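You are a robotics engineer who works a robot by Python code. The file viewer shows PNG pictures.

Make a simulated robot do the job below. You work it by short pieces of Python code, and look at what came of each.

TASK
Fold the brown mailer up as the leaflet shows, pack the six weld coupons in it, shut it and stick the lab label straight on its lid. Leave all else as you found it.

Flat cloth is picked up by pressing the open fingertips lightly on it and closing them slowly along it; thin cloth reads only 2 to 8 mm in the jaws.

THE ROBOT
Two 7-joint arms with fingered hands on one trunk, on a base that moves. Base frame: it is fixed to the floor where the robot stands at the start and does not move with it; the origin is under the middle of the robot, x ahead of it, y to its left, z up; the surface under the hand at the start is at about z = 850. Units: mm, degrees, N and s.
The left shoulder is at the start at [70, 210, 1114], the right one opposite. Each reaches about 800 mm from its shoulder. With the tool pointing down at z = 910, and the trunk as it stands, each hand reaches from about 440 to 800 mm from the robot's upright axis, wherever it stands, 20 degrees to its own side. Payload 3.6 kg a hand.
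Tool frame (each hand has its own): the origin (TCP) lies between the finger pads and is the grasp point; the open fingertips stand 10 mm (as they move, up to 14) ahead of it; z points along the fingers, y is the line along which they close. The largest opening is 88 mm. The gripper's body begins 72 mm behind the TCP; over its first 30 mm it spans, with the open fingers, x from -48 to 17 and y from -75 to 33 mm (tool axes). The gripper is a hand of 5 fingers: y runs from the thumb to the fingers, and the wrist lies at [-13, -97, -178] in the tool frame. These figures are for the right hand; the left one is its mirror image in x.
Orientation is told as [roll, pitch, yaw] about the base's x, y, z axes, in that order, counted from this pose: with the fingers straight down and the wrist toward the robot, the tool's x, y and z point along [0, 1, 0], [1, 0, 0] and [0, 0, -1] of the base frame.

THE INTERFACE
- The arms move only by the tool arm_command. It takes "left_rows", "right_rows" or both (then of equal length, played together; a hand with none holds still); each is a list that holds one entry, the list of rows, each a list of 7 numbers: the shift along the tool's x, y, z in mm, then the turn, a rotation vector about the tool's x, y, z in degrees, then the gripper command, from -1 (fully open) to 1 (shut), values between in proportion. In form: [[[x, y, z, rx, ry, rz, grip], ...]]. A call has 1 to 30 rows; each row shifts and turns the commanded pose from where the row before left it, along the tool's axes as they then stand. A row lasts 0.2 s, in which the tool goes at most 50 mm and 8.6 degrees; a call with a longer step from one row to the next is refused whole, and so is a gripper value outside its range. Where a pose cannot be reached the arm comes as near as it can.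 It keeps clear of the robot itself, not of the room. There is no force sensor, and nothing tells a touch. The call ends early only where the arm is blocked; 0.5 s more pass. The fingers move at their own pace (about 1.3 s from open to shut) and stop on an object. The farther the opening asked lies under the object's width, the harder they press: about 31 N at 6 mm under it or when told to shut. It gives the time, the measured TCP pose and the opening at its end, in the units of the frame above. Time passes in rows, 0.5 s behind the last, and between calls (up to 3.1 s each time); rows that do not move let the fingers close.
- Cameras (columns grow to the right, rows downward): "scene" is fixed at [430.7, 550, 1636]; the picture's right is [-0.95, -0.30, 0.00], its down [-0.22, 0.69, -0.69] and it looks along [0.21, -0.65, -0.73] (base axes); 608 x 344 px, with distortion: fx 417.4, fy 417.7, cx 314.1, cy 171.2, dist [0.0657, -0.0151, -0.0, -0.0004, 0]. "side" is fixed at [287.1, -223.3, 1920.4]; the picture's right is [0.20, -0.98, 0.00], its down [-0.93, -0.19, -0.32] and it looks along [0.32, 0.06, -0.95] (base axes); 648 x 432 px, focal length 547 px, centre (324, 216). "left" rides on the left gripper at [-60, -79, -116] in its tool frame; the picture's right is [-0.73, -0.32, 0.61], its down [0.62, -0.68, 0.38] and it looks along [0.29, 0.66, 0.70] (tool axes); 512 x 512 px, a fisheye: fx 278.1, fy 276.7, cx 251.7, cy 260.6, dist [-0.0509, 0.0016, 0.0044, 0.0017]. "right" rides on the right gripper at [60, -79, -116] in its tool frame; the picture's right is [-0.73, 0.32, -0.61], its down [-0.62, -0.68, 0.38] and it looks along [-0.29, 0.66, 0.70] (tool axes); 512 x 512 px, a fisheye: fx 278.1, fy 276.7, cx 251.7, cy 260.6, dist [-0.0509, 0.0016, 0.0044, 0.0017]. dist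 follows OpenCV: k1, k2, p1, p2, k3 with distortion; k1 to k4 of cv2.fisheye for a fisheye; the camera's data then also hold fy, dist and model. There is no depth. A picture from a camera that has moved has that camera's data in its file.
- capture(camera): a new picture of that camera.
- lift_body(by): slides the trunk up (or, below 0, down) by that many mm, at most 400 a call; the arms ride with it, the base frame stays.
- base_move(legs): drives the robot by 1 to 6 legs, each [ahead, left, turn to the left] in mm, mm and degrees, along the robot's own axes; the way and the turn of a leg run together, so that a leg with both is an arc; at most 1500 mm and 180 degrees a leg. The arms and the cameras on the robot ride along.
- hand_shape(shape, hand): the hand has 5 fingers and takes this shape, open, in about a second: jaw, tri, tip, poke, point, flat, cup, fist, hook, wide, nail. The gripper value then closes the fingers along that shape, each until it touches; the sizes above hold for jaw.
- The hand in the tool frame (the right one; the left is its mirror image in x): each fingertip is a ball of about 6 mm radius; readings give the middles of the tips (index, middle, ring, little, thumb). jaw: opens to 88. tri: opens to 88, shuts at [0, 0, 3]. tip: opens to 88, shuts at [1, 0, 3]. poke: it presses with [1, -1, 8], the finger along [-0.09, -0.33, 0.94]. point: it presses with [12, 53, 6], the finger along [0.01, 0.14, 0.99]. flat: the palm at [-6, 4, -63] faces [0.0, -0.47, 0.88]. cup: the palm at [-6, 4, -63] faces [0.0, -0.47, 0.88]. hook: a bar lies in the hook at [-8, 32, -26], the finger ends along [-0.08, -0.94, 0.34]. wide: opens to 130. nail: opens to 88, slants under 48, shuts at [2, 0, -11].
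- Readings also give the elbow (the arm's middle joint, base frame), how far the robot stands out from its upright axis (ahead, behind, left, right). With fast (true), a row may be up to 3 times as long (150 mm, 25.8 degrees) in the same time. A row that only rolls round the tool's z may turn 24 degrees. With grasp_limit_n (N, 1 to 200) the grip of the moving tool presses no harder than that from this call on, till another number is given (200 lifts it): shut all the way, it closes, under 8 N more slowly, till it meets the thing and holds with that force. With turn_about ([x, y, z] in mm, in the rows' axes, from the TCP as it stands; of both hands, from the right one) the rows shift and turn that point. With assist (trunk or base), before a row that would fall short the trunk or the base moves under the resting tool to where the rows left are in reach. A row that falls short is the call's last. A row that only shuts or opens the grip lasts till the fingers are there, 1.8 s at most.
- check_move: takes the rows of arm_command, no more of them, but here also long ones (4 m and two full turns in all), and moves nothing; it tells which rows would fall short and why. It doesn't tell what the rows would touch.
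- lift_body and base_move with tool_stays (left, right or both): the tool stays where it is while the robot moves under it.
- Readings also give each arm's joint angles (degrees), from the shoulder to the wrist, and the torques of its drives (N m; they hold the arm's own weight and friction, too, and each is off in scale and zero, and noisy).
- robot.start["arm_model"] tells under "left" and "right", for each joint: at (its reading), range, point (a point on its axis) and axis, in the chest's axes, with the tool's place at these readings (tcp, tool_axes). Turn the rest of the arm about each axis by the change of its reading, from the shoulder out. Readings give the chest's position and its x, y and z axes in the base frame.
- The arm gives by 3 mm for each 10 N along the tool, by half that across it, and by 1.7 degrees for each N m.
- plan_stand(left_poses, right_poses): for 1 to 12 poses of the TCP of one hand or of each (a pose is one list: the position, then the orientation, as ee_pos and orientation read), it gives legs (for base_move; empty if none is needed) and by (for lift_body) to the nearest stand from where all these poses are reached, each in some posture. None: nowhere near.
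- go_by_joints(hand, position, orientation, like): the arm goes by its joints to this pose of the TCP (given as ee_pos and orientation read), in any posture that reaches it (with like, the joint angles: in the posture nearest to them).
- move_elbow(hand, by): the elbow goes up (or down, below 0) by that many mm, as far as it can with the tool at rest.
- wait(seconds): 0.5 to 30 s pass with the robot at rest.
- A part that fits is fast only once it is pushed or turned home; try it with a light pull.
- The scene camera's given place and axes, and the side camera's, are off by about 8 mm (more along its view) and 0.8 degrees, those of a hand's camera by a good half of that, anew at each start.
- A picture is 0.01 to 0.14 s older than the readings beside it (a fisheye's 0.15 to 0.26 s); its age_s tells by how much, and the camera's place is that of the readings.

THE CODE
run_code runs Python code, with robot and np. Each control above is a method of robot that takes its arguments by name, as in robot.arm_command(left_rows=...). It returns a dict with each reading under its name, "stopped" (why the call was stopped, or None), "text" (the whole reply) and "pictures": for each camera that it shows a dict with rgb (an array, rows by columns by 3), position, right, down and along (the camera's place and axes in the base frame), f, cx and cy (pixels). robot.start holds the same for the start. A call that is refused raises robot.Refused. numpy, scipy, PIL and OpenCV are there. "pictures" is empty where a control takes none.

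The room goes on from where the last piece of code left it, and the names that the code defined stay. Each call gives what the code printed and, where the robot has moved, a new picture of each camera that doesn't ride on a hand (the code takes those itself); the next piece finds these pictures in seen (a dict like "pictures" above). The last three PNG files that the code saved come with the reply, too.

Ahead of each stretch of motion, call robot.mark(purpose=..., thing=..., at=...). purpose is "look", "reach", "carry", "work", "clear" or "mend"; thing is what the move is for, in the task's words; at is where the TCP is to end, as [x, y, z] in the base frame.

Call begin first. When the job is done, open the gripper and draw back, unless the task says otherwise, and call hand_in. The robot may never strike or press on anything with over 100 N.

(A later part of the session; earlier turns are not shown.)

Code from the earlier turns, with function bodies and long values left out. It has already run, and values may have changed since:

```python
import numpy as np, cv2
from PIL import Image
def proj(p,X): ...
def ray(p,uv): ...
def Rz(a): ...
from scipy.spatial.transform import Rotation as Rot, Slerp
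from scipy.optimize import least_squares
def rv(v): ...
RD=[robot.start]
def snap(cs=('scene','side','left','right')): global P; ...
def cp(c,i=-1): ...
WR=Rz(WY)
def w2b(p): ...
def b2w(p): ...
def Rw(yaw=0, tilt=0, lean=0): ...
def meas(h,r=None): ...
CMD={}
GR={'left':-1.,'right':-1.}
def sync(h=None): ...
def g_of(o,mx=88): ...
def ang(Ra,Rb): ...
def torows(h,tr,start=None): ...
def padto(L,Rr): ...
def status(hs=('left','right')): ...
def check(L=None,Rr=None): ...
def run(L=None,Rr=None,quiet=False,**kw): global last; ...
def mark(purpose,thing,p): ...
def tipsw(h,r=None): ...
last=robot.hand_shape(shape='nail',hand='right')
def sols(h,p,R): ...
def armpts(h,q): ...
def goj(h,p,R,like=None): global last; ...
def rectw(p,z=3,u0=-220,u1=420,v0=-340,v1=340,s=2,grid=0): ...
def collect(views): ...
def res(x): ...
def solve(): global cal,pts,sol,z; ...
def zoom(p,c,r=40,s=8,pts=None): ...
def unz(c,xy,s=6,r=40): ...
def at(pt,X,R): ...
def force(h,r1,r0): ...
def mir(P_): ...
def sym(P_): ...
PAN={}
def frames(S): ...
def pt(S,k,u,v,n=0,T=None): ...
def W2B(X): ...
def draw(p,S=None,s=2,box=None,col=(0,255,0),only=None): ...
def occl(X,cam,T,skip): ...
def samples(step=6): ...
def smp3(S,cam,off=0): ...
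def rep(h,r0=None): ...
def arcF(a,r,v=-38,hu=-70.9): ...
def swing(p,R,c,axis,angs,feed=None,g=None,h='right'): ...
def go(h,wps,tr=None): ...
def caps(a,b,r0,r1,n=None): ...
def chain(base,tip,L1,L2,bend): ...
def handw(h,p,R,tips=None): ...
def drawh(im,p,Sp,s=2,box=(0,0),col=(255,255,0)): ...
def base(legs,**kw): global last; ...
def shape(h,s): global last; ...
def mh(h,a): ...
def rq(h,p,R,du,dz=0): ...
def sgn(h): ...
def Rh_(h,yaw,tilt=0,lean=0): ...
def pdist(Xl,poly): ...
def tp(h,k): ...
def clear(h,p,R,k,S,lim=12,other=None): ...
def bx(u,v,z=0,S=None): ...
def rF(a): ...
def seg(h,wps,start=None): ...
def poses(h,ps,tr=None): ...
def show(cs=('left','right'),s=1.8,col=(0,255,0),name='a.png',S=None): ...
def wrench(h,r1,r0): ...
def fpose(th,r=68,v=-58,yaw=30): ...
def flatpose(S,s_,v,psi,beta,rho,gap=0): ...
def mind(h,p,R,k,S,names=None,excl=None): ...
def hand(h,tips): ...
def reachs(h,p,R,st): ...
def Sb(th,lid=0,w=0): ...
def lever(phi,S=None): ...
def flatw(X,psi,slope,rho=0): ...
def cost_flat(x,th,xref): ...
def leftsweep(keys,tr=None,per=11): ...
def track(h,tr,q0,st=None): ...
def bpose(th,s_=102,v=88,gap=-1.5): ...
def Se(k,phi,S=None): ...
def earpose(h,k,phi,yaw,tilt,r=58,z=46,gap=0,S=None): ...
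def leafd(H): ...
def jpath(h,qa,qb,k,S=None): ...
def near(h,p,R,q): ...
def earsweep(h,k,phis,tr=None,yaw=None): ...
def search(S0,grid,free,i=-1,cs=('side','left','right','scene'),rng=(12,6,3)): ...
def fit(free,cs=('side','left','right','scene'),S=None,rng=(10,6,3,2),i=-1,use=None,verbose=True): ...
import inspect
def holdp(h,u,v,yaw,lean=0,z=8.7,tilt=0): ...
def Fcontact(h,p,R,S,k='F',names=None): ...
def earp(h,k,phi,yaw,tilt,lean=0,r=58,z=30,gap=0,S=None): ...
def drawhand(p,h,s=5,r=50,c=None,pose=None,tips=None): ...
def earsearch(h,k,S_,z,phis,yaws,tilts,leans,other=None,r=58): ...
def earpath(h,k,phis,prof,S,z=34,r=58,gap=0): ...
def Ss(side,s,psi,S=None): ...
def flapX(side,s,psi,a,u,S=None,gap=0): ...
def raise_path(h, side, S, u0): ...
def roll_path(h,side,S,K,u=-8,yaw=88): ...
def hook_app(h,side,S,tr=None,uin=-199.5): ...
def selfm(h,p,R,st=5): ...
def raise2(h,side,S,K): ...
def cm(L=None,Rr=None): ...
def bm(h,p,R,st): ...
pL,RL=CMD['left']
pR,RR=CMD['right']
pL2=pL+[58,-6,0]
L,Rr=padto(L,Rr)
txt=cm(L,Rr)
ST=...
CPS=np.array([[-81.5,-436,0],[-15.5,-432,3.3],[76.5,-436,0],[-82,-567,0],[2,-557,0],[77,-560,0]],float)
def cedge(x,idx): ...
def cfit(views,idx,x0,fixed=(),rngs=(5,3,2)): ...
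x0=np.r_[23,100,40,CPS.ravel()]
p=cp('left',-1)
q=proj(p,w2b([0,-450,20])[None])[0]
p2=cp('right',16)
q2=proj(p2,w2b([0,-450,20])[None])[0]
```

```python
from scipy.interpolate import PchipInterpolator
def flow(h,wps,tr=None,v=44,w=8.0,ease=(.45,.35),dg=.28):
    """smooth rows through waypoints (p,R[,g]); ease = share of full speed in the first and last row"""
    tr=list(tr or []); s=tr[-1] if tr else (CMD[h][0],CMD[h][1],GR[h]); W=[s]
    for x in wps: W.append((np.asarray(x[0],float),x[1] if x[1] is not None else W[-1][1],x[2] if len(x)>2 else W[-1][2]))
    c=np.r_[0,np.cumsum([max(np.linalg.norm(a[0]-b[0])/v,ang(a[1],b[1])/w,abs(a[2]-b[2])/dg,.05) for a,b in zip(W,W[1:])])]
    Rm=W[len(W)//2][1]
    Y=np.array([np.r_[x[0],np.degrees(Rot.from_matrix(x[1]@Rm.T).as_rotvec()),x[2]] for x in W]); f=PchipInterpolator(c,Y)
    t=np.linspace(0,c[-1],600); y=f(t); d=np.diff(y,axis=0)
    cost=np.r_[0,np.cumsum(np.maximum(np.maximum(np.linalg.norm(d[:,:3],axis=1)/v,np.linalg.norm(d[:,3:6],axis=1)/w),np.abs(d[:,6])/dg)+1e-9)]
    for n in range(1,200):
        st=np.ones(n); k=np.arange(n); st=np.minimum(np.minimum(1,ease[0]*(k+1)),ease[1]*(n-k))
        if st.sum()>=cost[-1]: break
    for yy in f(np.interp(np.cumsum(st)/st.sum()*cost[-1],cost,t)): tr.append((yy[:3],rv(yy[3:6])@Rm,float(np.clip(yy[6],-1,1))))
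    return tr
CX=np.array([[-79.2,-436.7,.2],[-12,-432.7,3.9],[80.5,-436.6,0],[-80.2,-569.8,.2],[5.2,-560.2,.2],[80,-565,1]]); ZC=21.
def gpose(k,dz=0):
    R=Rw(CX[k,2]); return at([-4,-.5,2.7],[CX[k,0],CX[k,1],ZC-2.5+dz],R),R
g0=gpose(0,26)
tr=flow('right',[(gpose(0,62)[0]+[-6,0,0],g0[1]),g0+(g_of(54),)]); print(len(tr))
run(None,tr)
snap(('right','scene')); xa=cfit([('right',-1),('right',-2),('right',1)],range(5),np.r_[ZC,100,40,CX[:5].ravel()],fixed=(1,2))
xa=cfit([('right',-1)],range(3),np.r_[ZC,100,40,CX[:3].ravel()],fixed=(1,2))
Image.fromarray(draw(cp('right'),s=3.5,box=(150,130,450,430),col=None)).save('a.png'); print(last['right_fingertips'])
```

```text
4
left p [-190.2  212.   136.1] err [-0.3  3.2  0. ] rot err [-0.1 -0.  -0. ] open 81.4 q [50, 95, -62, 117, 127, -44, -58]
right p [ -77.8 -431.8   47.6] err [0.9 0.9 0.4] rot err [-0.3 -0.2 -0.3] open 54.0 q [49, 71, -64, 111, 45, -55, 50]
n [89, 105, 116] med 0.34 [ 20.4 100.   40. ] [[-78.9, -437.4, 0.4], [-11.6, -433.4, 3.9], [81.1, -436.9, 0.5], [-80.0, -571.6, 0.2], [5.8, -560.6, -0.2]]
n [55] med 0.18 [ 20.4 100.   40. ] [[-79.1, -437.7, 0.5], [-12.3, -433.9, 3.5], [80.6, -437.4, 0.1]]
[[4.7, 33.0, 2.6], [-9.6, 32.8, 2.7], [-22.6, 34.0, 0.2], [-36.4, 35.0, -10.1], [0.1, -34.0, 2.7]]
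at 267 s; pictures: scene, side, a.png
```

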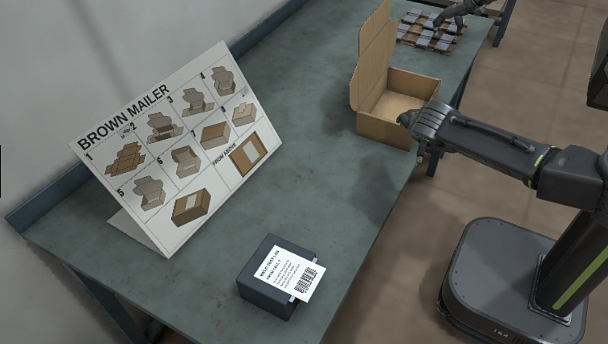

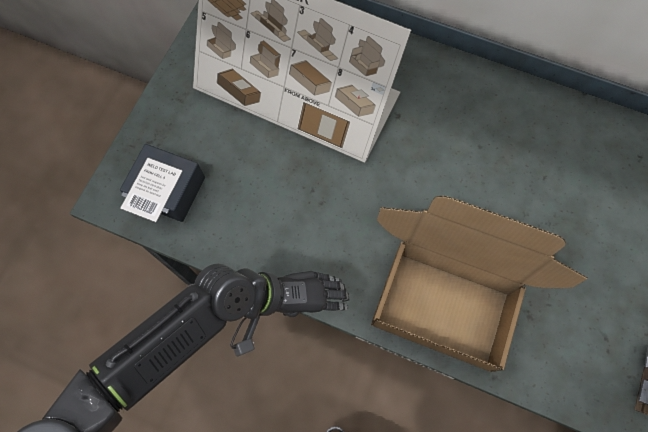

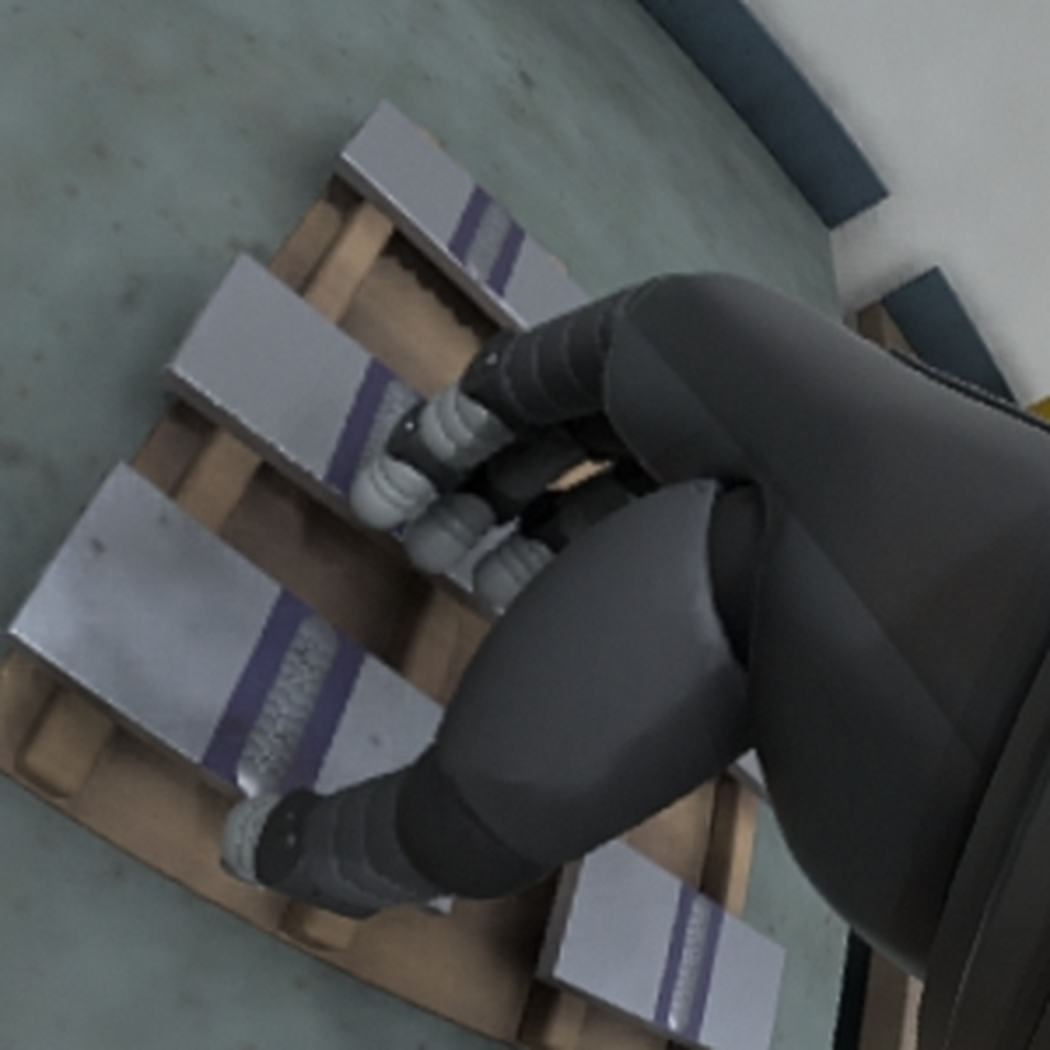

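```python
CX=np.array([[-79.1,-437.5,.4],[-12,-433.6,3.7],[80.8,-437.1,.3],[-80,-571,.2],[5.6,-560.6,0],[80.5,-566,1]]); ZC=20.1
g0=gpose(0)
tr=go('right',[dict(p=g0[0]+[0,0,7],R=g0[1],n=1),dict(p=g0[0],n=1),dict(n=1),dict(g=g_of(26),n=1)])
run(None,tr,grasp_limit_n=22); print(last['right_fingertips']); rg=last
mark('carry','weld coupon 1',bx(1,60,12))
tr=go('right',[dict(p=g0[0]+[0,0,8],n=1),dict(p=g0[0]+[0,0,30],n=1)])
run(None,tr); print(last['right_fingertips'],force('right',last,rg))
snap(('right','scene')); Image.fromarray(draw(cp('right'),s=3.5,box=(150,130,450,430),col=None)).save('a.png')
```

```text
left p [-190.1  212.   136.1] err [-0.2  3.1  0. ] rot err [-0.1 -0.  -0. ] open 81.4 q [50, 95, -62, 117, 127, -44, -58]
right p [ -79.8 -432.4   23. ] err [-1.1  1.1  2.7] rot err [-0.4 -0.   0. ] open 31.2 q [46, 70, -65, 109, 43, -52, 50]
[[5.2, 22.9, 2.8], [-9.0, 22.6, 3.2], [-23.6, 21.6, -0.3], [-34.9, 19.1, -9.8], [0.0, -23.7, 2.3]]
left p [-190.   212.   136.1] err [-0.1  3.1  0. ] rot err [-0.1 -0.  -0. ] open 81.4 q [50, 95, -62, 117, 127, -44, -58]
right p [ -77.9 -433.3   51. ] err [0.7 0.2 0.7] rot err [-0.4 -0.   0. ] open 30.6 q [49, 71, -63, 111, 47, -55, 48]
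[[5.2, 22.9, 2.8], [-9.0, 22.6, 3.2], [-22.8, 23.5, 0.0], [-34.9, 19.1, -9.8], [0.0, -23.7, 2.3]] [ 0.3 -0.2  2.1]
at 272 s; pictures: scene, side, a.png
```

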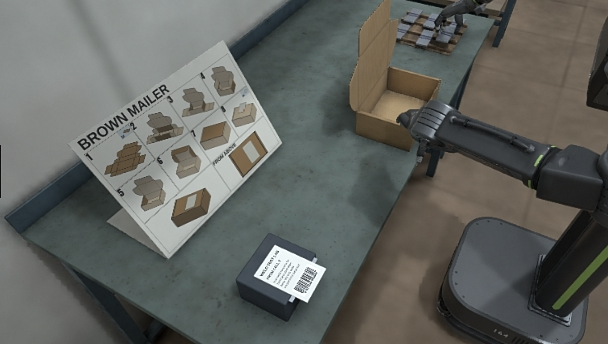

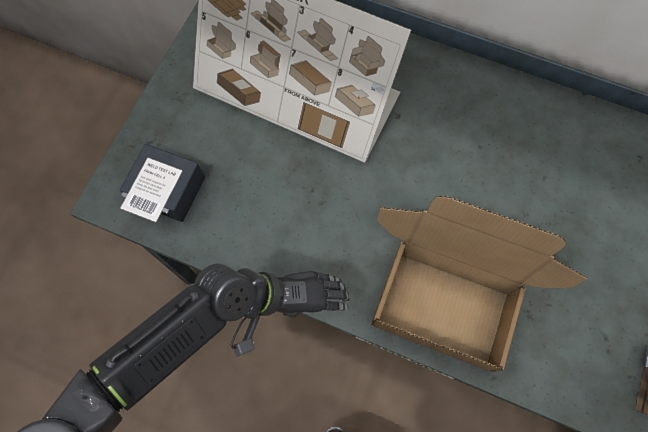

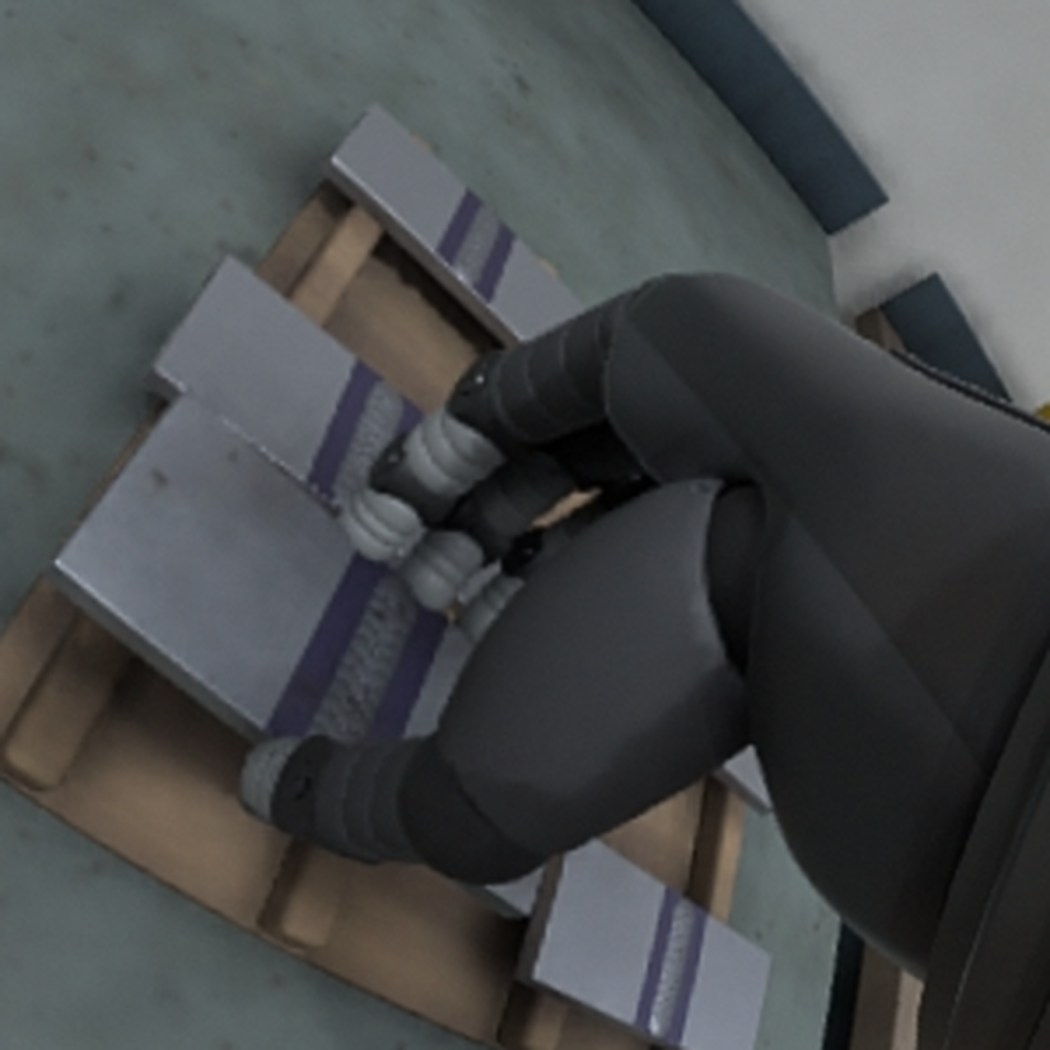

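```python
p=cp('right'); pR,RR=meas('right')
def inhand(px,zt):
    c=b2w(p['position']); d=WR.T@np.ravel(ray(p,*px)); c=RR.T@(c-pR); d=RR.T@d; return c+d*(zt-c[2])/d[2]
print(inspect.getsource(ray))
f=lambda x,y:(150+x/3.5-.5,130+y/3.5-.5)
for zt in (0,2,4,6): print(zt,[inhand(f(*a),zt)[:2].round(1).tolist() for a in ((55,563),(183,390),(268,728),(352,552),(490,885))])
Image.fromarray(draw(cp('right'),s=8,box=(155,225,325,400),col=None)).save('a.png')
```

```text
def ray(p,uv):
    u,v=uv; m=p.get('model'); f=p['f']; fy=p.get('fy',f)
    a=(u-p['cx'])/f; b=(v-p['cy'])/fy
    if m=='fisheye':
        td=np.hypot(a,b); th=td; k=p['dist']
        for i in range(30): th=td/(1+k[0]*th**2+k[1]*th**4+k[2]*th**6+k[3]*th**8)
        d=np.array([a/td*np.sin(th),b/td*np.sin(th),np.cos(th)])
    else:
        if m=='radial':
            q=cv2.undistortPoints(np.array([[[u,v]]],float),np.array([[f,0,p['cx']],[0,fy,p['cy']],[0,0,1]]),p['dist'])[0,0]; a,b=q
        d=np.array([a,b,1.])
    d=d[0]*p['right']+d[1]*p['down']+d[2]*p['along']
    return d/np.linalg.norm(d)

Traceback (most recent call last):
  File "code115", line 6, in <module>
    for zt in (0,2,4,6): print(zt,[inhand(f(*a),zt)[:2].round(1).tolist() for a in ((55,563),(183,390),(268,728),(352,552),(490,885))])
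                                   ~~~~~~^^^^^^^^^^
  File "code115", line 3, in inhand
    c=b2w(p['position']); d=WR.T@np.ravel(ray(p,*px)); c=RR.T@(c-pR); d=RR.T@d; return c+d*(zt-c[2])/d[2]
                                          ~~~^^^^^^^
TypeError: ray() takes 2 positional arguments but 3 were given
at 272 s; pictures: none, as the robot has not moved
```

```python
def inhand(px,zt,p=None,h='right'):
    p=p or cp(h); pR,RR=meas(h); c=b2w(p['position']); d=WR.T@ray(p,px); c=RR.T@(c-pR); d=RR.T@d; return c+d*(zt-c[2])/d[2]
for zt in (0,2,4,6): print(zt,[inhand(f(*a),zt)[:2].round(1).tolist() for a in ((55,563),(183,390),(268,728),(352,552),(490,885))])
Image.fromarray(draw(cp('right'),s=8,box=(155,225,325,400),col=None)).save('a.png')
```

```text
0 [[45.8, -19.0], [44.3, 19.5], [6.8, -20.3], [5.9, 15.6], [-42.4, -22.8]]
2 [[45.5, -17.9], [44.0, 21.2], [5.9, -19.3], [5.0, 17.2], [-44.1, -21.8]]
4 [[45.3, -16.9], [43.8, 22.9], [5.0, -18.3], [4.0, 18.9], [-45.9, -20.8]]
6 [[45.0, -15.9], [43.5, 24.6], [4.1, -17.2], [3.1, 20.5], [-47.6, -19.9]]
at 272 s; pictures: a.png
```

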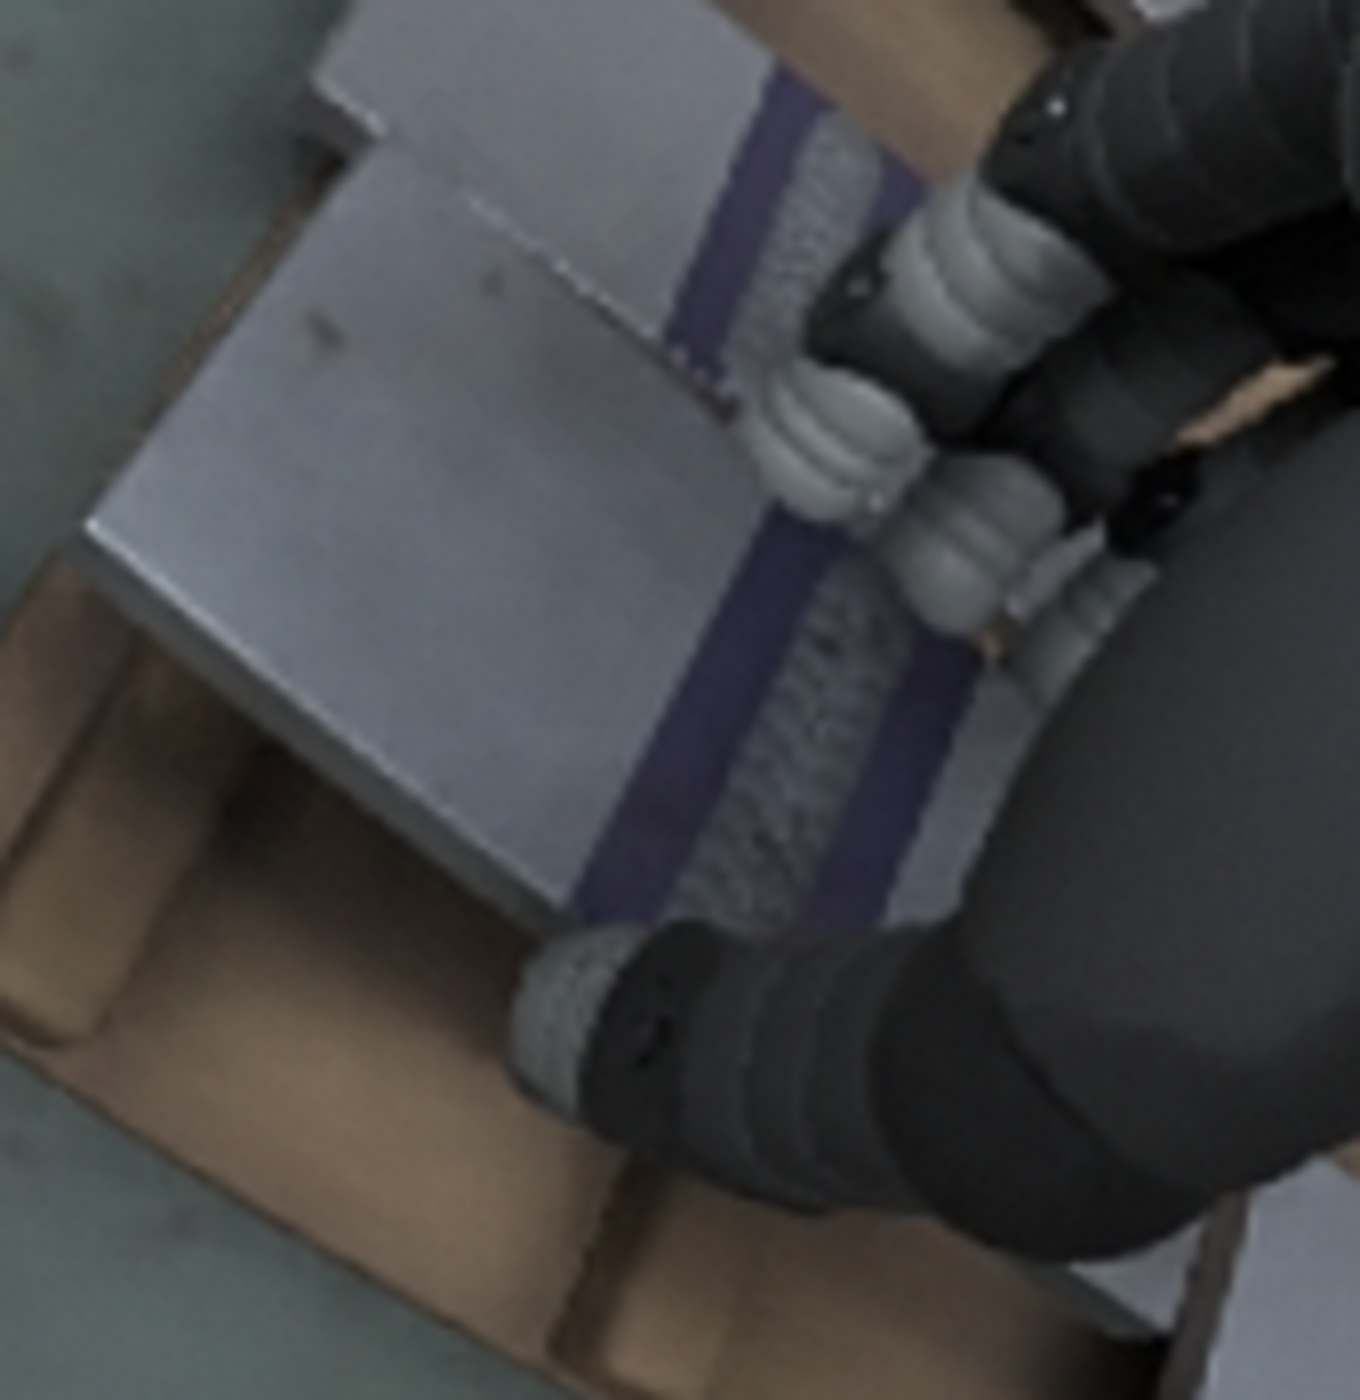

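```python
def platepts(p,R):
    return np.array([p+R@[x,y,8] for x in (-54.5,-5,45.5) for y in (-20,0,20)])
def pclear(p,R,S):
    X=platepts(p,R); T=frames(S); o={}
    for nm in PAN:
        if nm=='floor': continue
        Rp,t=T[nm]; d=pdist((X-t)@Rp,PAN[nm][3]).min()
        if d<12: o[nm]=int(d)
    return o
def ppose(vl,z,ul=4):
    R=Rw(90+ST['yaw']); return at([-4.5,0,0],bx(ul,vl,z),R),R
def carry(k,vl,zp,tr=None):
    g0=gpose(k); pe,Re=ppose(vl,zp); a=g0[0]; top=ppose(vl,108,0)[0]
    f=lambda s:a+(top-a)*s
    m1=f(.22); m1[2]=92; m2=np.array([min(f(.6)[0],top[0]-6),bx(0,-175)[1],116]); 
    m3=ppose(vl-22,112,-1)[0]
    return flow('right',[(a+[0,0,42],g0[1]),(m1,Rw(20)),(m2,Rw(66)),(m3,Rw(88)),(ppose(vl,70,2)[0],Re),(pe,Re)],tr,ease=(.4,.22))
tr=carry(0,58,9.5); HL=handw('left',*meas('left'))
for x in tr: print(x[0].round(0),clear('right',x[0],x[1],38.,ST,lim=10,other=HL),pclear(x[0],x[1],ST))
txt=cm(None,tr); print(txt)
```

```text
[ -79. -432.   67.] {} {}
[ -79. -400.   80.] {} {}
[ -80. -358.   87.] {} {}
[ -81. -322.   93.] {} {}
[ -82. -295.   99.] {} {}
[ -85. -274.  104.] {} {}
[ -88. -254.  109.] {} {}
[ -90. -234.  113.] {} {}
[ -92. -208.  115.] {} {}
[ -93. -171.  116.] {} {}
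[ -92. -128.  116.] {} {}
[-91. -85. 115.] {} {}
[-90. -42. 115.] {} {}
[-89.   1. 113.] {} {}
[-86.  39. 102.] {} {}
[-85.  50.  66.] {'sL': (9, (-8, 42, -19)), 'rL': (3, (-8, 42, -19)), 'iL': (2, (-8, 40, -13))} {}
[-84.  50.  38.] {'eBL': (6, (-8, 45, -30)), 'sL': (4, (-8, 45, -30)), 'rL': (2, (-8, 41, -35)), 'iL': (-3, (-8, 45, -30))} {}
[-83.  50.  19.] {'floor': (7, (0, -25, 2)), 'eBL': (6, (-8, 45, -30)), 'sL': (4, (-8, 45, -30)), 'iL': (-3, (-8, 45, -30)), 'table': 10} {}
[-83.  50.  10.] {'floor': (-2, (0, -25, 2)), 'eBL': (6, (-8, 45, -30)), 'sL': (5, (-8, 45, -30)), 'iL': (-2, (-8, 45, -30)), 'table': 0} {}
every row is in reach
at 274 s; pictures: scene, side
```

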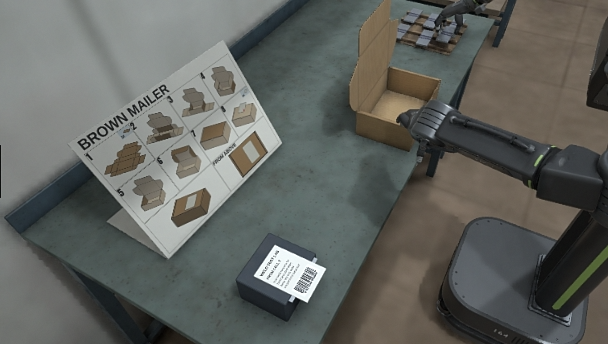

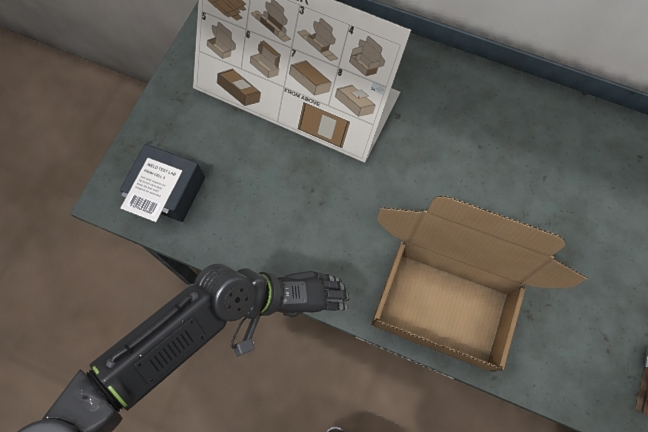

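```python
VS=[47,-9,-64]
print([clear('right',*ppose(v,z),44.,ST,lim=9) for v in (47,-64) for z in (10,50)])
tr=carry(0,VS[0],9.5); txt=cm(None,tr); print(txt)
mark('carry','weld coupon 1',tr[-1][0])
run(None,tr); print(last['right_fingertips'])
snap(); Image.fromarray(np.hstack([draw(cp('right'),s=1.8,col=None),draw(cp('side'),s=5,box=(360,216,560,400),col=None)[:921,:].repeat(1,0)[:920] if False else cv2.resize(draw(cp('side'),s=5,box=(360,210,560,394),col=None),(1000,921))])).save('a.png')
```

```text
[{'floor': (-2, (0, -28, 2)), 'iL': (7, (-8, 46, -31)), 'table': 1}, {'rL': (7, (-8, 46, -31)), 'iL': (6, (-8, 46, -31))}, {'floor': (-2, (0, -28, 2)), 'iR': (7, (1, -25, -42)), 'table': 1}, {'iR': (9, (0, -28, 2))}]
every row is in reach
left p [-190.9  212.   134.5] err [-1.   3.2 -1.6] rot err [-0.1 -0.  -0. ] open 81.4 q [50, 95, -62, 117, 127, -44, -58]
right p [-81.7  39.9  12.2] err [1.  0.9 2.7] rot err [-0.2 -0.6  0.1] open 29.9 q [63, 0, -75, 60, 82, -59, -42]
[[5.0, 21.9, 3.1], [-9.0, 22.6, 3.2], [-22.9, 20.0, -1.2], [-34.9, 19.1, -9.8], [0.4, -23.3, 1.3]]
at 281 s; pictures: scene, side, a.png
```

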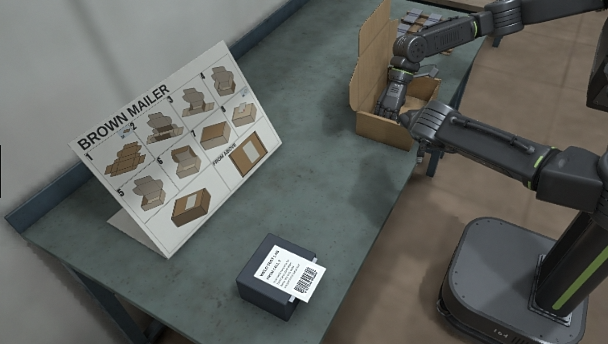

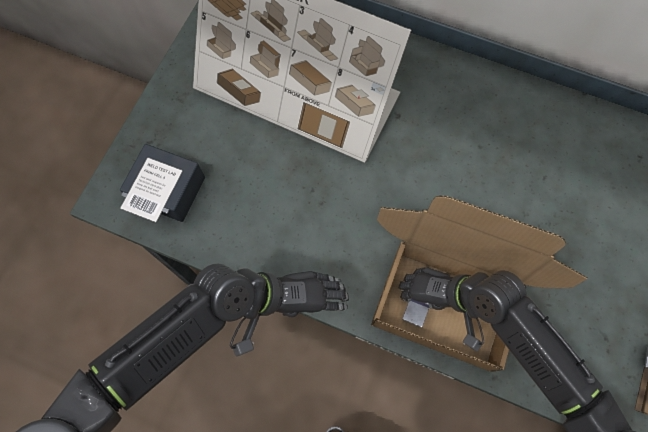

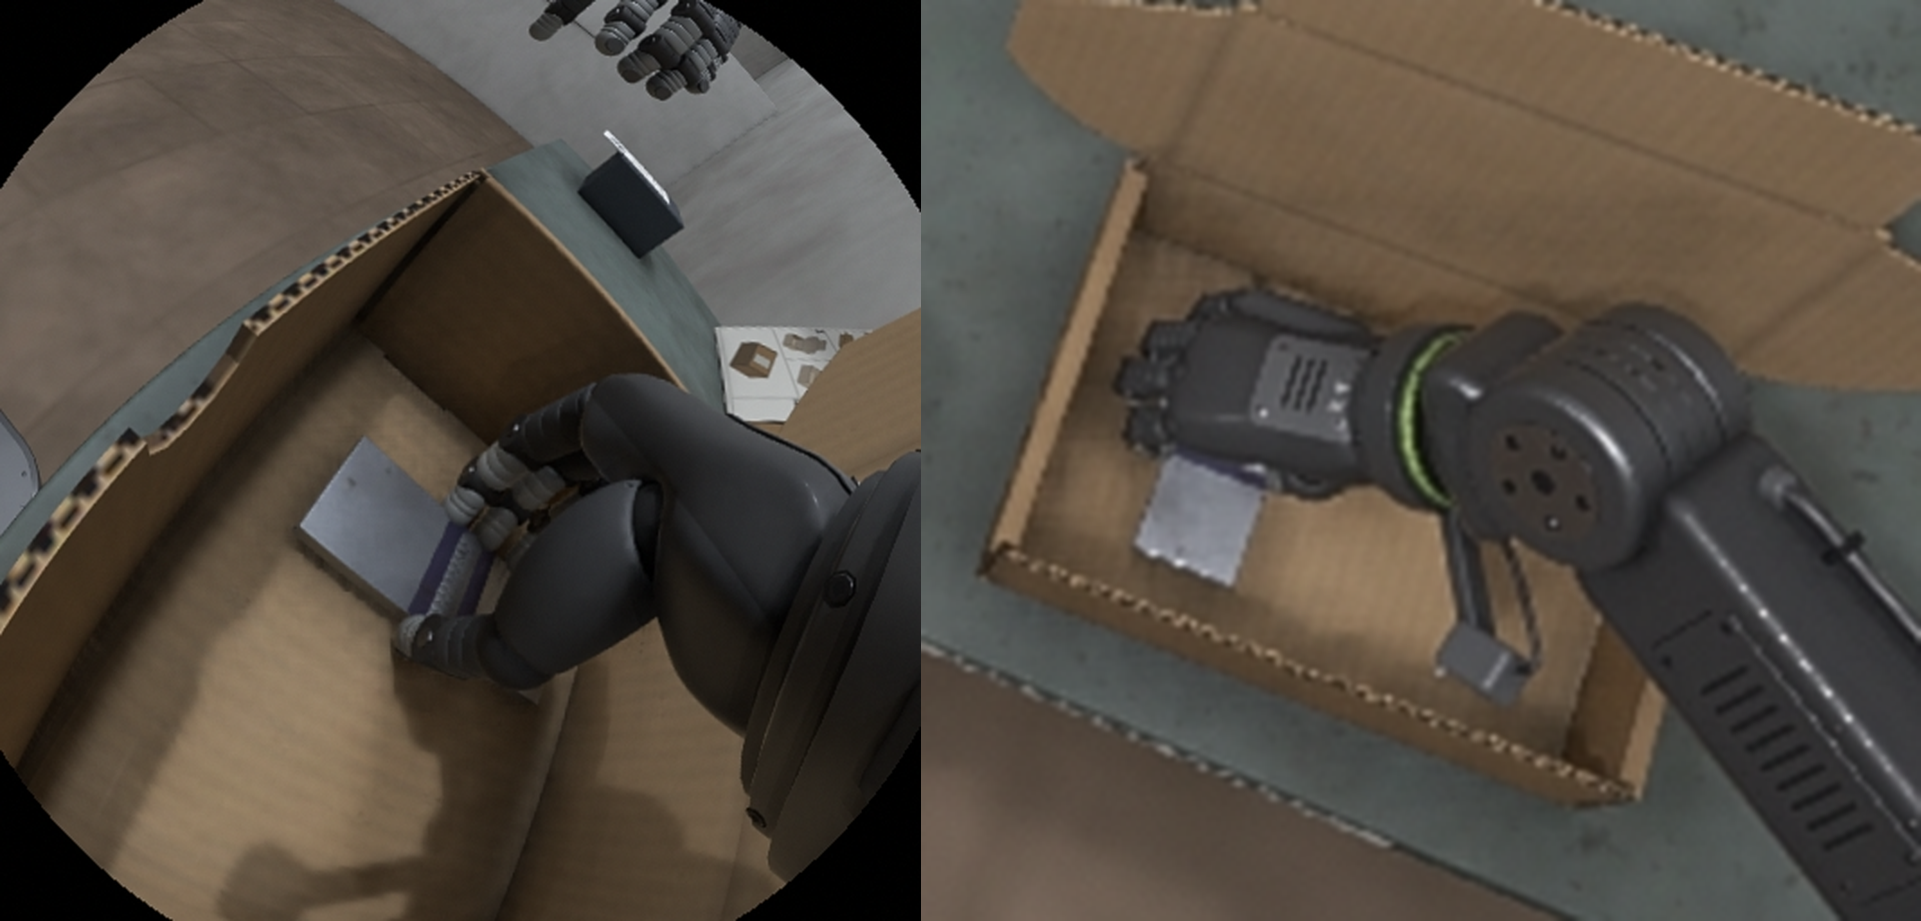

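```python
def fetch(k,vl,o_rel=46):
    pe,Re=CMD['right']; g0=gpose(k,-1.2); a=g0[0]; top=ppose(vl,108,0)[0]; f=lambda s:a+(top-a)*s
    rel=go('right',[dict(g=g_of(o_rel),n=1)])
    m1=f(.22); m1[2]=88; m2=np.array([min(f(.6)[0],top[0]-6),min(bx(0,-175)[1],top[1]-90),114]); m3=ppose(vl-18,108,-1)[0]
    tr=flow('right',[(ppose(vl,68,2)[0],Re),(m3,Rw(88)),(m2,Rw(66),g_of(54)),(m1,Rw(20+CX[k,2])),(a+[0,0,34],g0[1]),(a,g0[1])],rel,ease=(.35,.2))
    return go('right',[dict(n=1),dict(g=g_of(26),n=1)],tr)
def chk(tr,held):
    HL=handw('left',*meas('left')); o=[]
    for x in tr:
        c=clear('right',x[0],x[1],38. if held else float((1-x[2])*44),ST,lim=5,other=HL); c.pop('floor',0); c.pop('table',0)
        if held: c.update(pclear(x[0],x[1],ST))
        if c: o.append((x[0].round(0).tolist(),c))
    t=cm(None,tr[:30]); print(len(tr),o,t); return t.startswith('every') and not o
def dofetch(k,vl):
    tr=fetch(k,vl)
    if not chk(tr,False): return False
    mark('clear','weld coupon',tr[4][0]); run(None,tr[:1],quiet=True)
    mark('reach','weld coupon %d'%(ORD.index(k)+1),tr[-1][0]); run(None,tr[1:]); print(last['right_fingertips']); snap(('right','scene','side')); return True
ORD=[0,1,2,3,4,5]
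dofetch(1,VS[0])
Image.fromarray(np.hstack([draw(cp('right'),s=3,box=(150,130,450,430),col=None),draw(cp('side'),s=5,box=(360,220,560,400),col=None)])).save('a.png')
```

```text
22 [] every row is in reach
left p [-191.   211.6  135.4] err [-1.2  2.7 -0.7] rot err [-0.1 -0.  -0. ] open 81.4 q [49, 95, -62, 117, 127, -44, -58]
right p [ -11.4 -429.9   21. ] err [ 0.3 -0.3  1.9] rot err [-0.1 -0.  -0.4] open 31.2 q [52, 59, -65, 92, 50, -50, 36]
[[4.2, 23.6, 2.8], [-10.1, 23.2, 3.3], [-23.5, 22.3, 0.6], [-35.9, 18.9, -10.4], [0.2, -22.6, 2.3]]
at 290 s; pictures: scene, side, a.png
```

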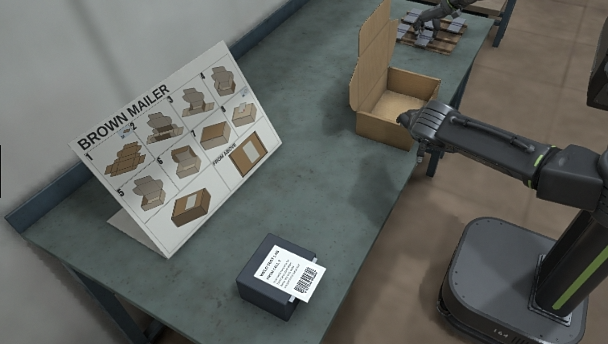

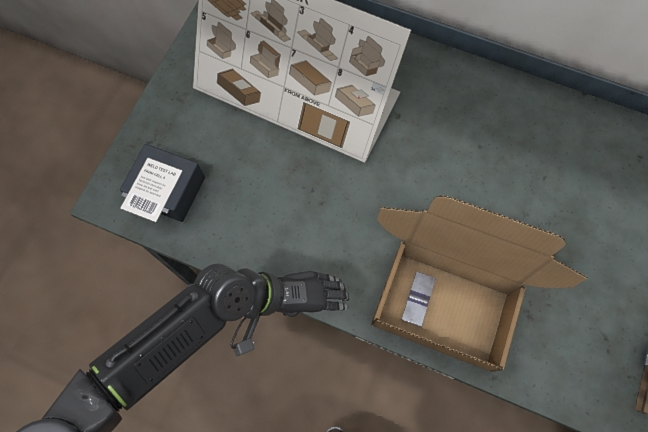

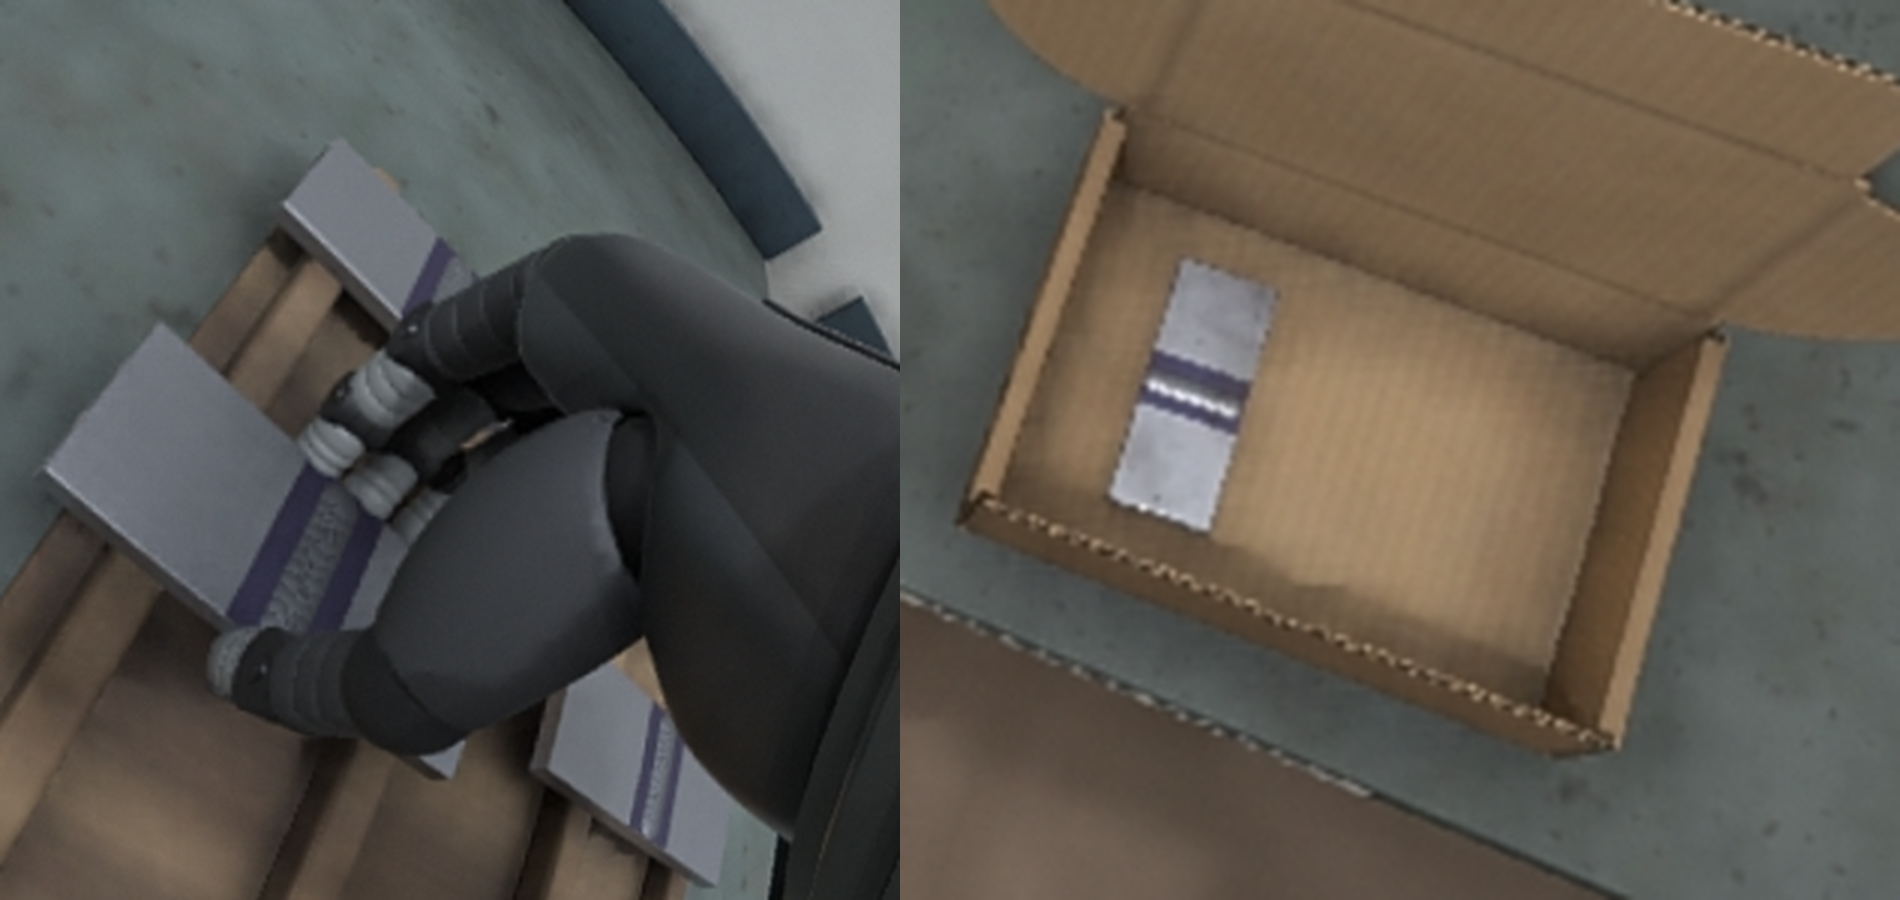

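```python
def docarry(k,vl,zp):
    tr=carry(k,vl,zp)
    if not chk(tr,True): return False
    mark('carry','weld coupon %d'%(ORD.index(k)+1),tr[-1][0]); run(None,tr); print(last['right_fingertips']); snap(('right','side'))
    t=np.array(last['right_fingertips']); return 42<t[1,1]-t[4,1]<51
def look2(): Image.fromarray(np.hstack([draw(cp('right'),s=3,box=(150,130,450,430),col=None),draw(cp('side'),s=5,box=(360,220,560,400),col=None)])).save('a.png')
ok=docarry(1,VS[1],9.8); print(ok); Image.fromarray(draw(cp('right'),s=3,box=(100,130,400,430),col=None)).save('b.png')
if ok: dofetch(2,VS[1])
look2()
xa=cfit([('right',-1),('right',1),('scene',-1)],[3,4,5],np.r_[20.4,100,40,CX[3:].ravel()],fixed=(0,1,2))
```

```text
18 [] every row is in reach
left p [-191.5  211.8  135.5] err [-1.6  2.9 -0.6] rot err [-0.  -0.1  0. ] open 81.4 q [50, 95, -62, 117, 127, -44, -58]
right p [-80.7 -15.3  12. ] err [-0.1  1.6  2.2] rot err [ 0.1 -0.4  0.2] open 30.4 q [62, 10, -75, 70, 85, -59, -42]
[[4.7, 23.2, 2.9], [-9.3, 22.9, 3.1], [-23.5, 22.3, 0.6], [-35.9, 18.9, -10.4], [1.0, -22.8, 3.1]]
True
21 [] every row is in reach
left p [-190.4  211.5  136.2] err [-0.5  2.6  0.1] rot err [-0.1 -0.  -0. ] open 81.4 q [50, 95, -62, 117, 127, -45, -58]
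right p [  81.9 -433.8   21.3] err [ 0.6 -0.7  2.2] rot err [-0.4 -0.  -0.1] open 31.0 q [62, 42, -66, 63, 56, -50, 23]
[[5.5, 24.3, 3.2], [-9.2, 23.6, 3.2], [-23.6, 23.3, 1.2], [-36.0, 19.1, -10.9], [1.7, -23.2, 1.7]]
n [53, 52, 78] med 0.33 [ 20.4 100.   40. ] [[-80.1, -571.2, 0.2], [5.2, -561.3, 0.0], [82.0, -567.3, 0.3]]
at 304 s; pictures: scene, side, b.png, a.png
```

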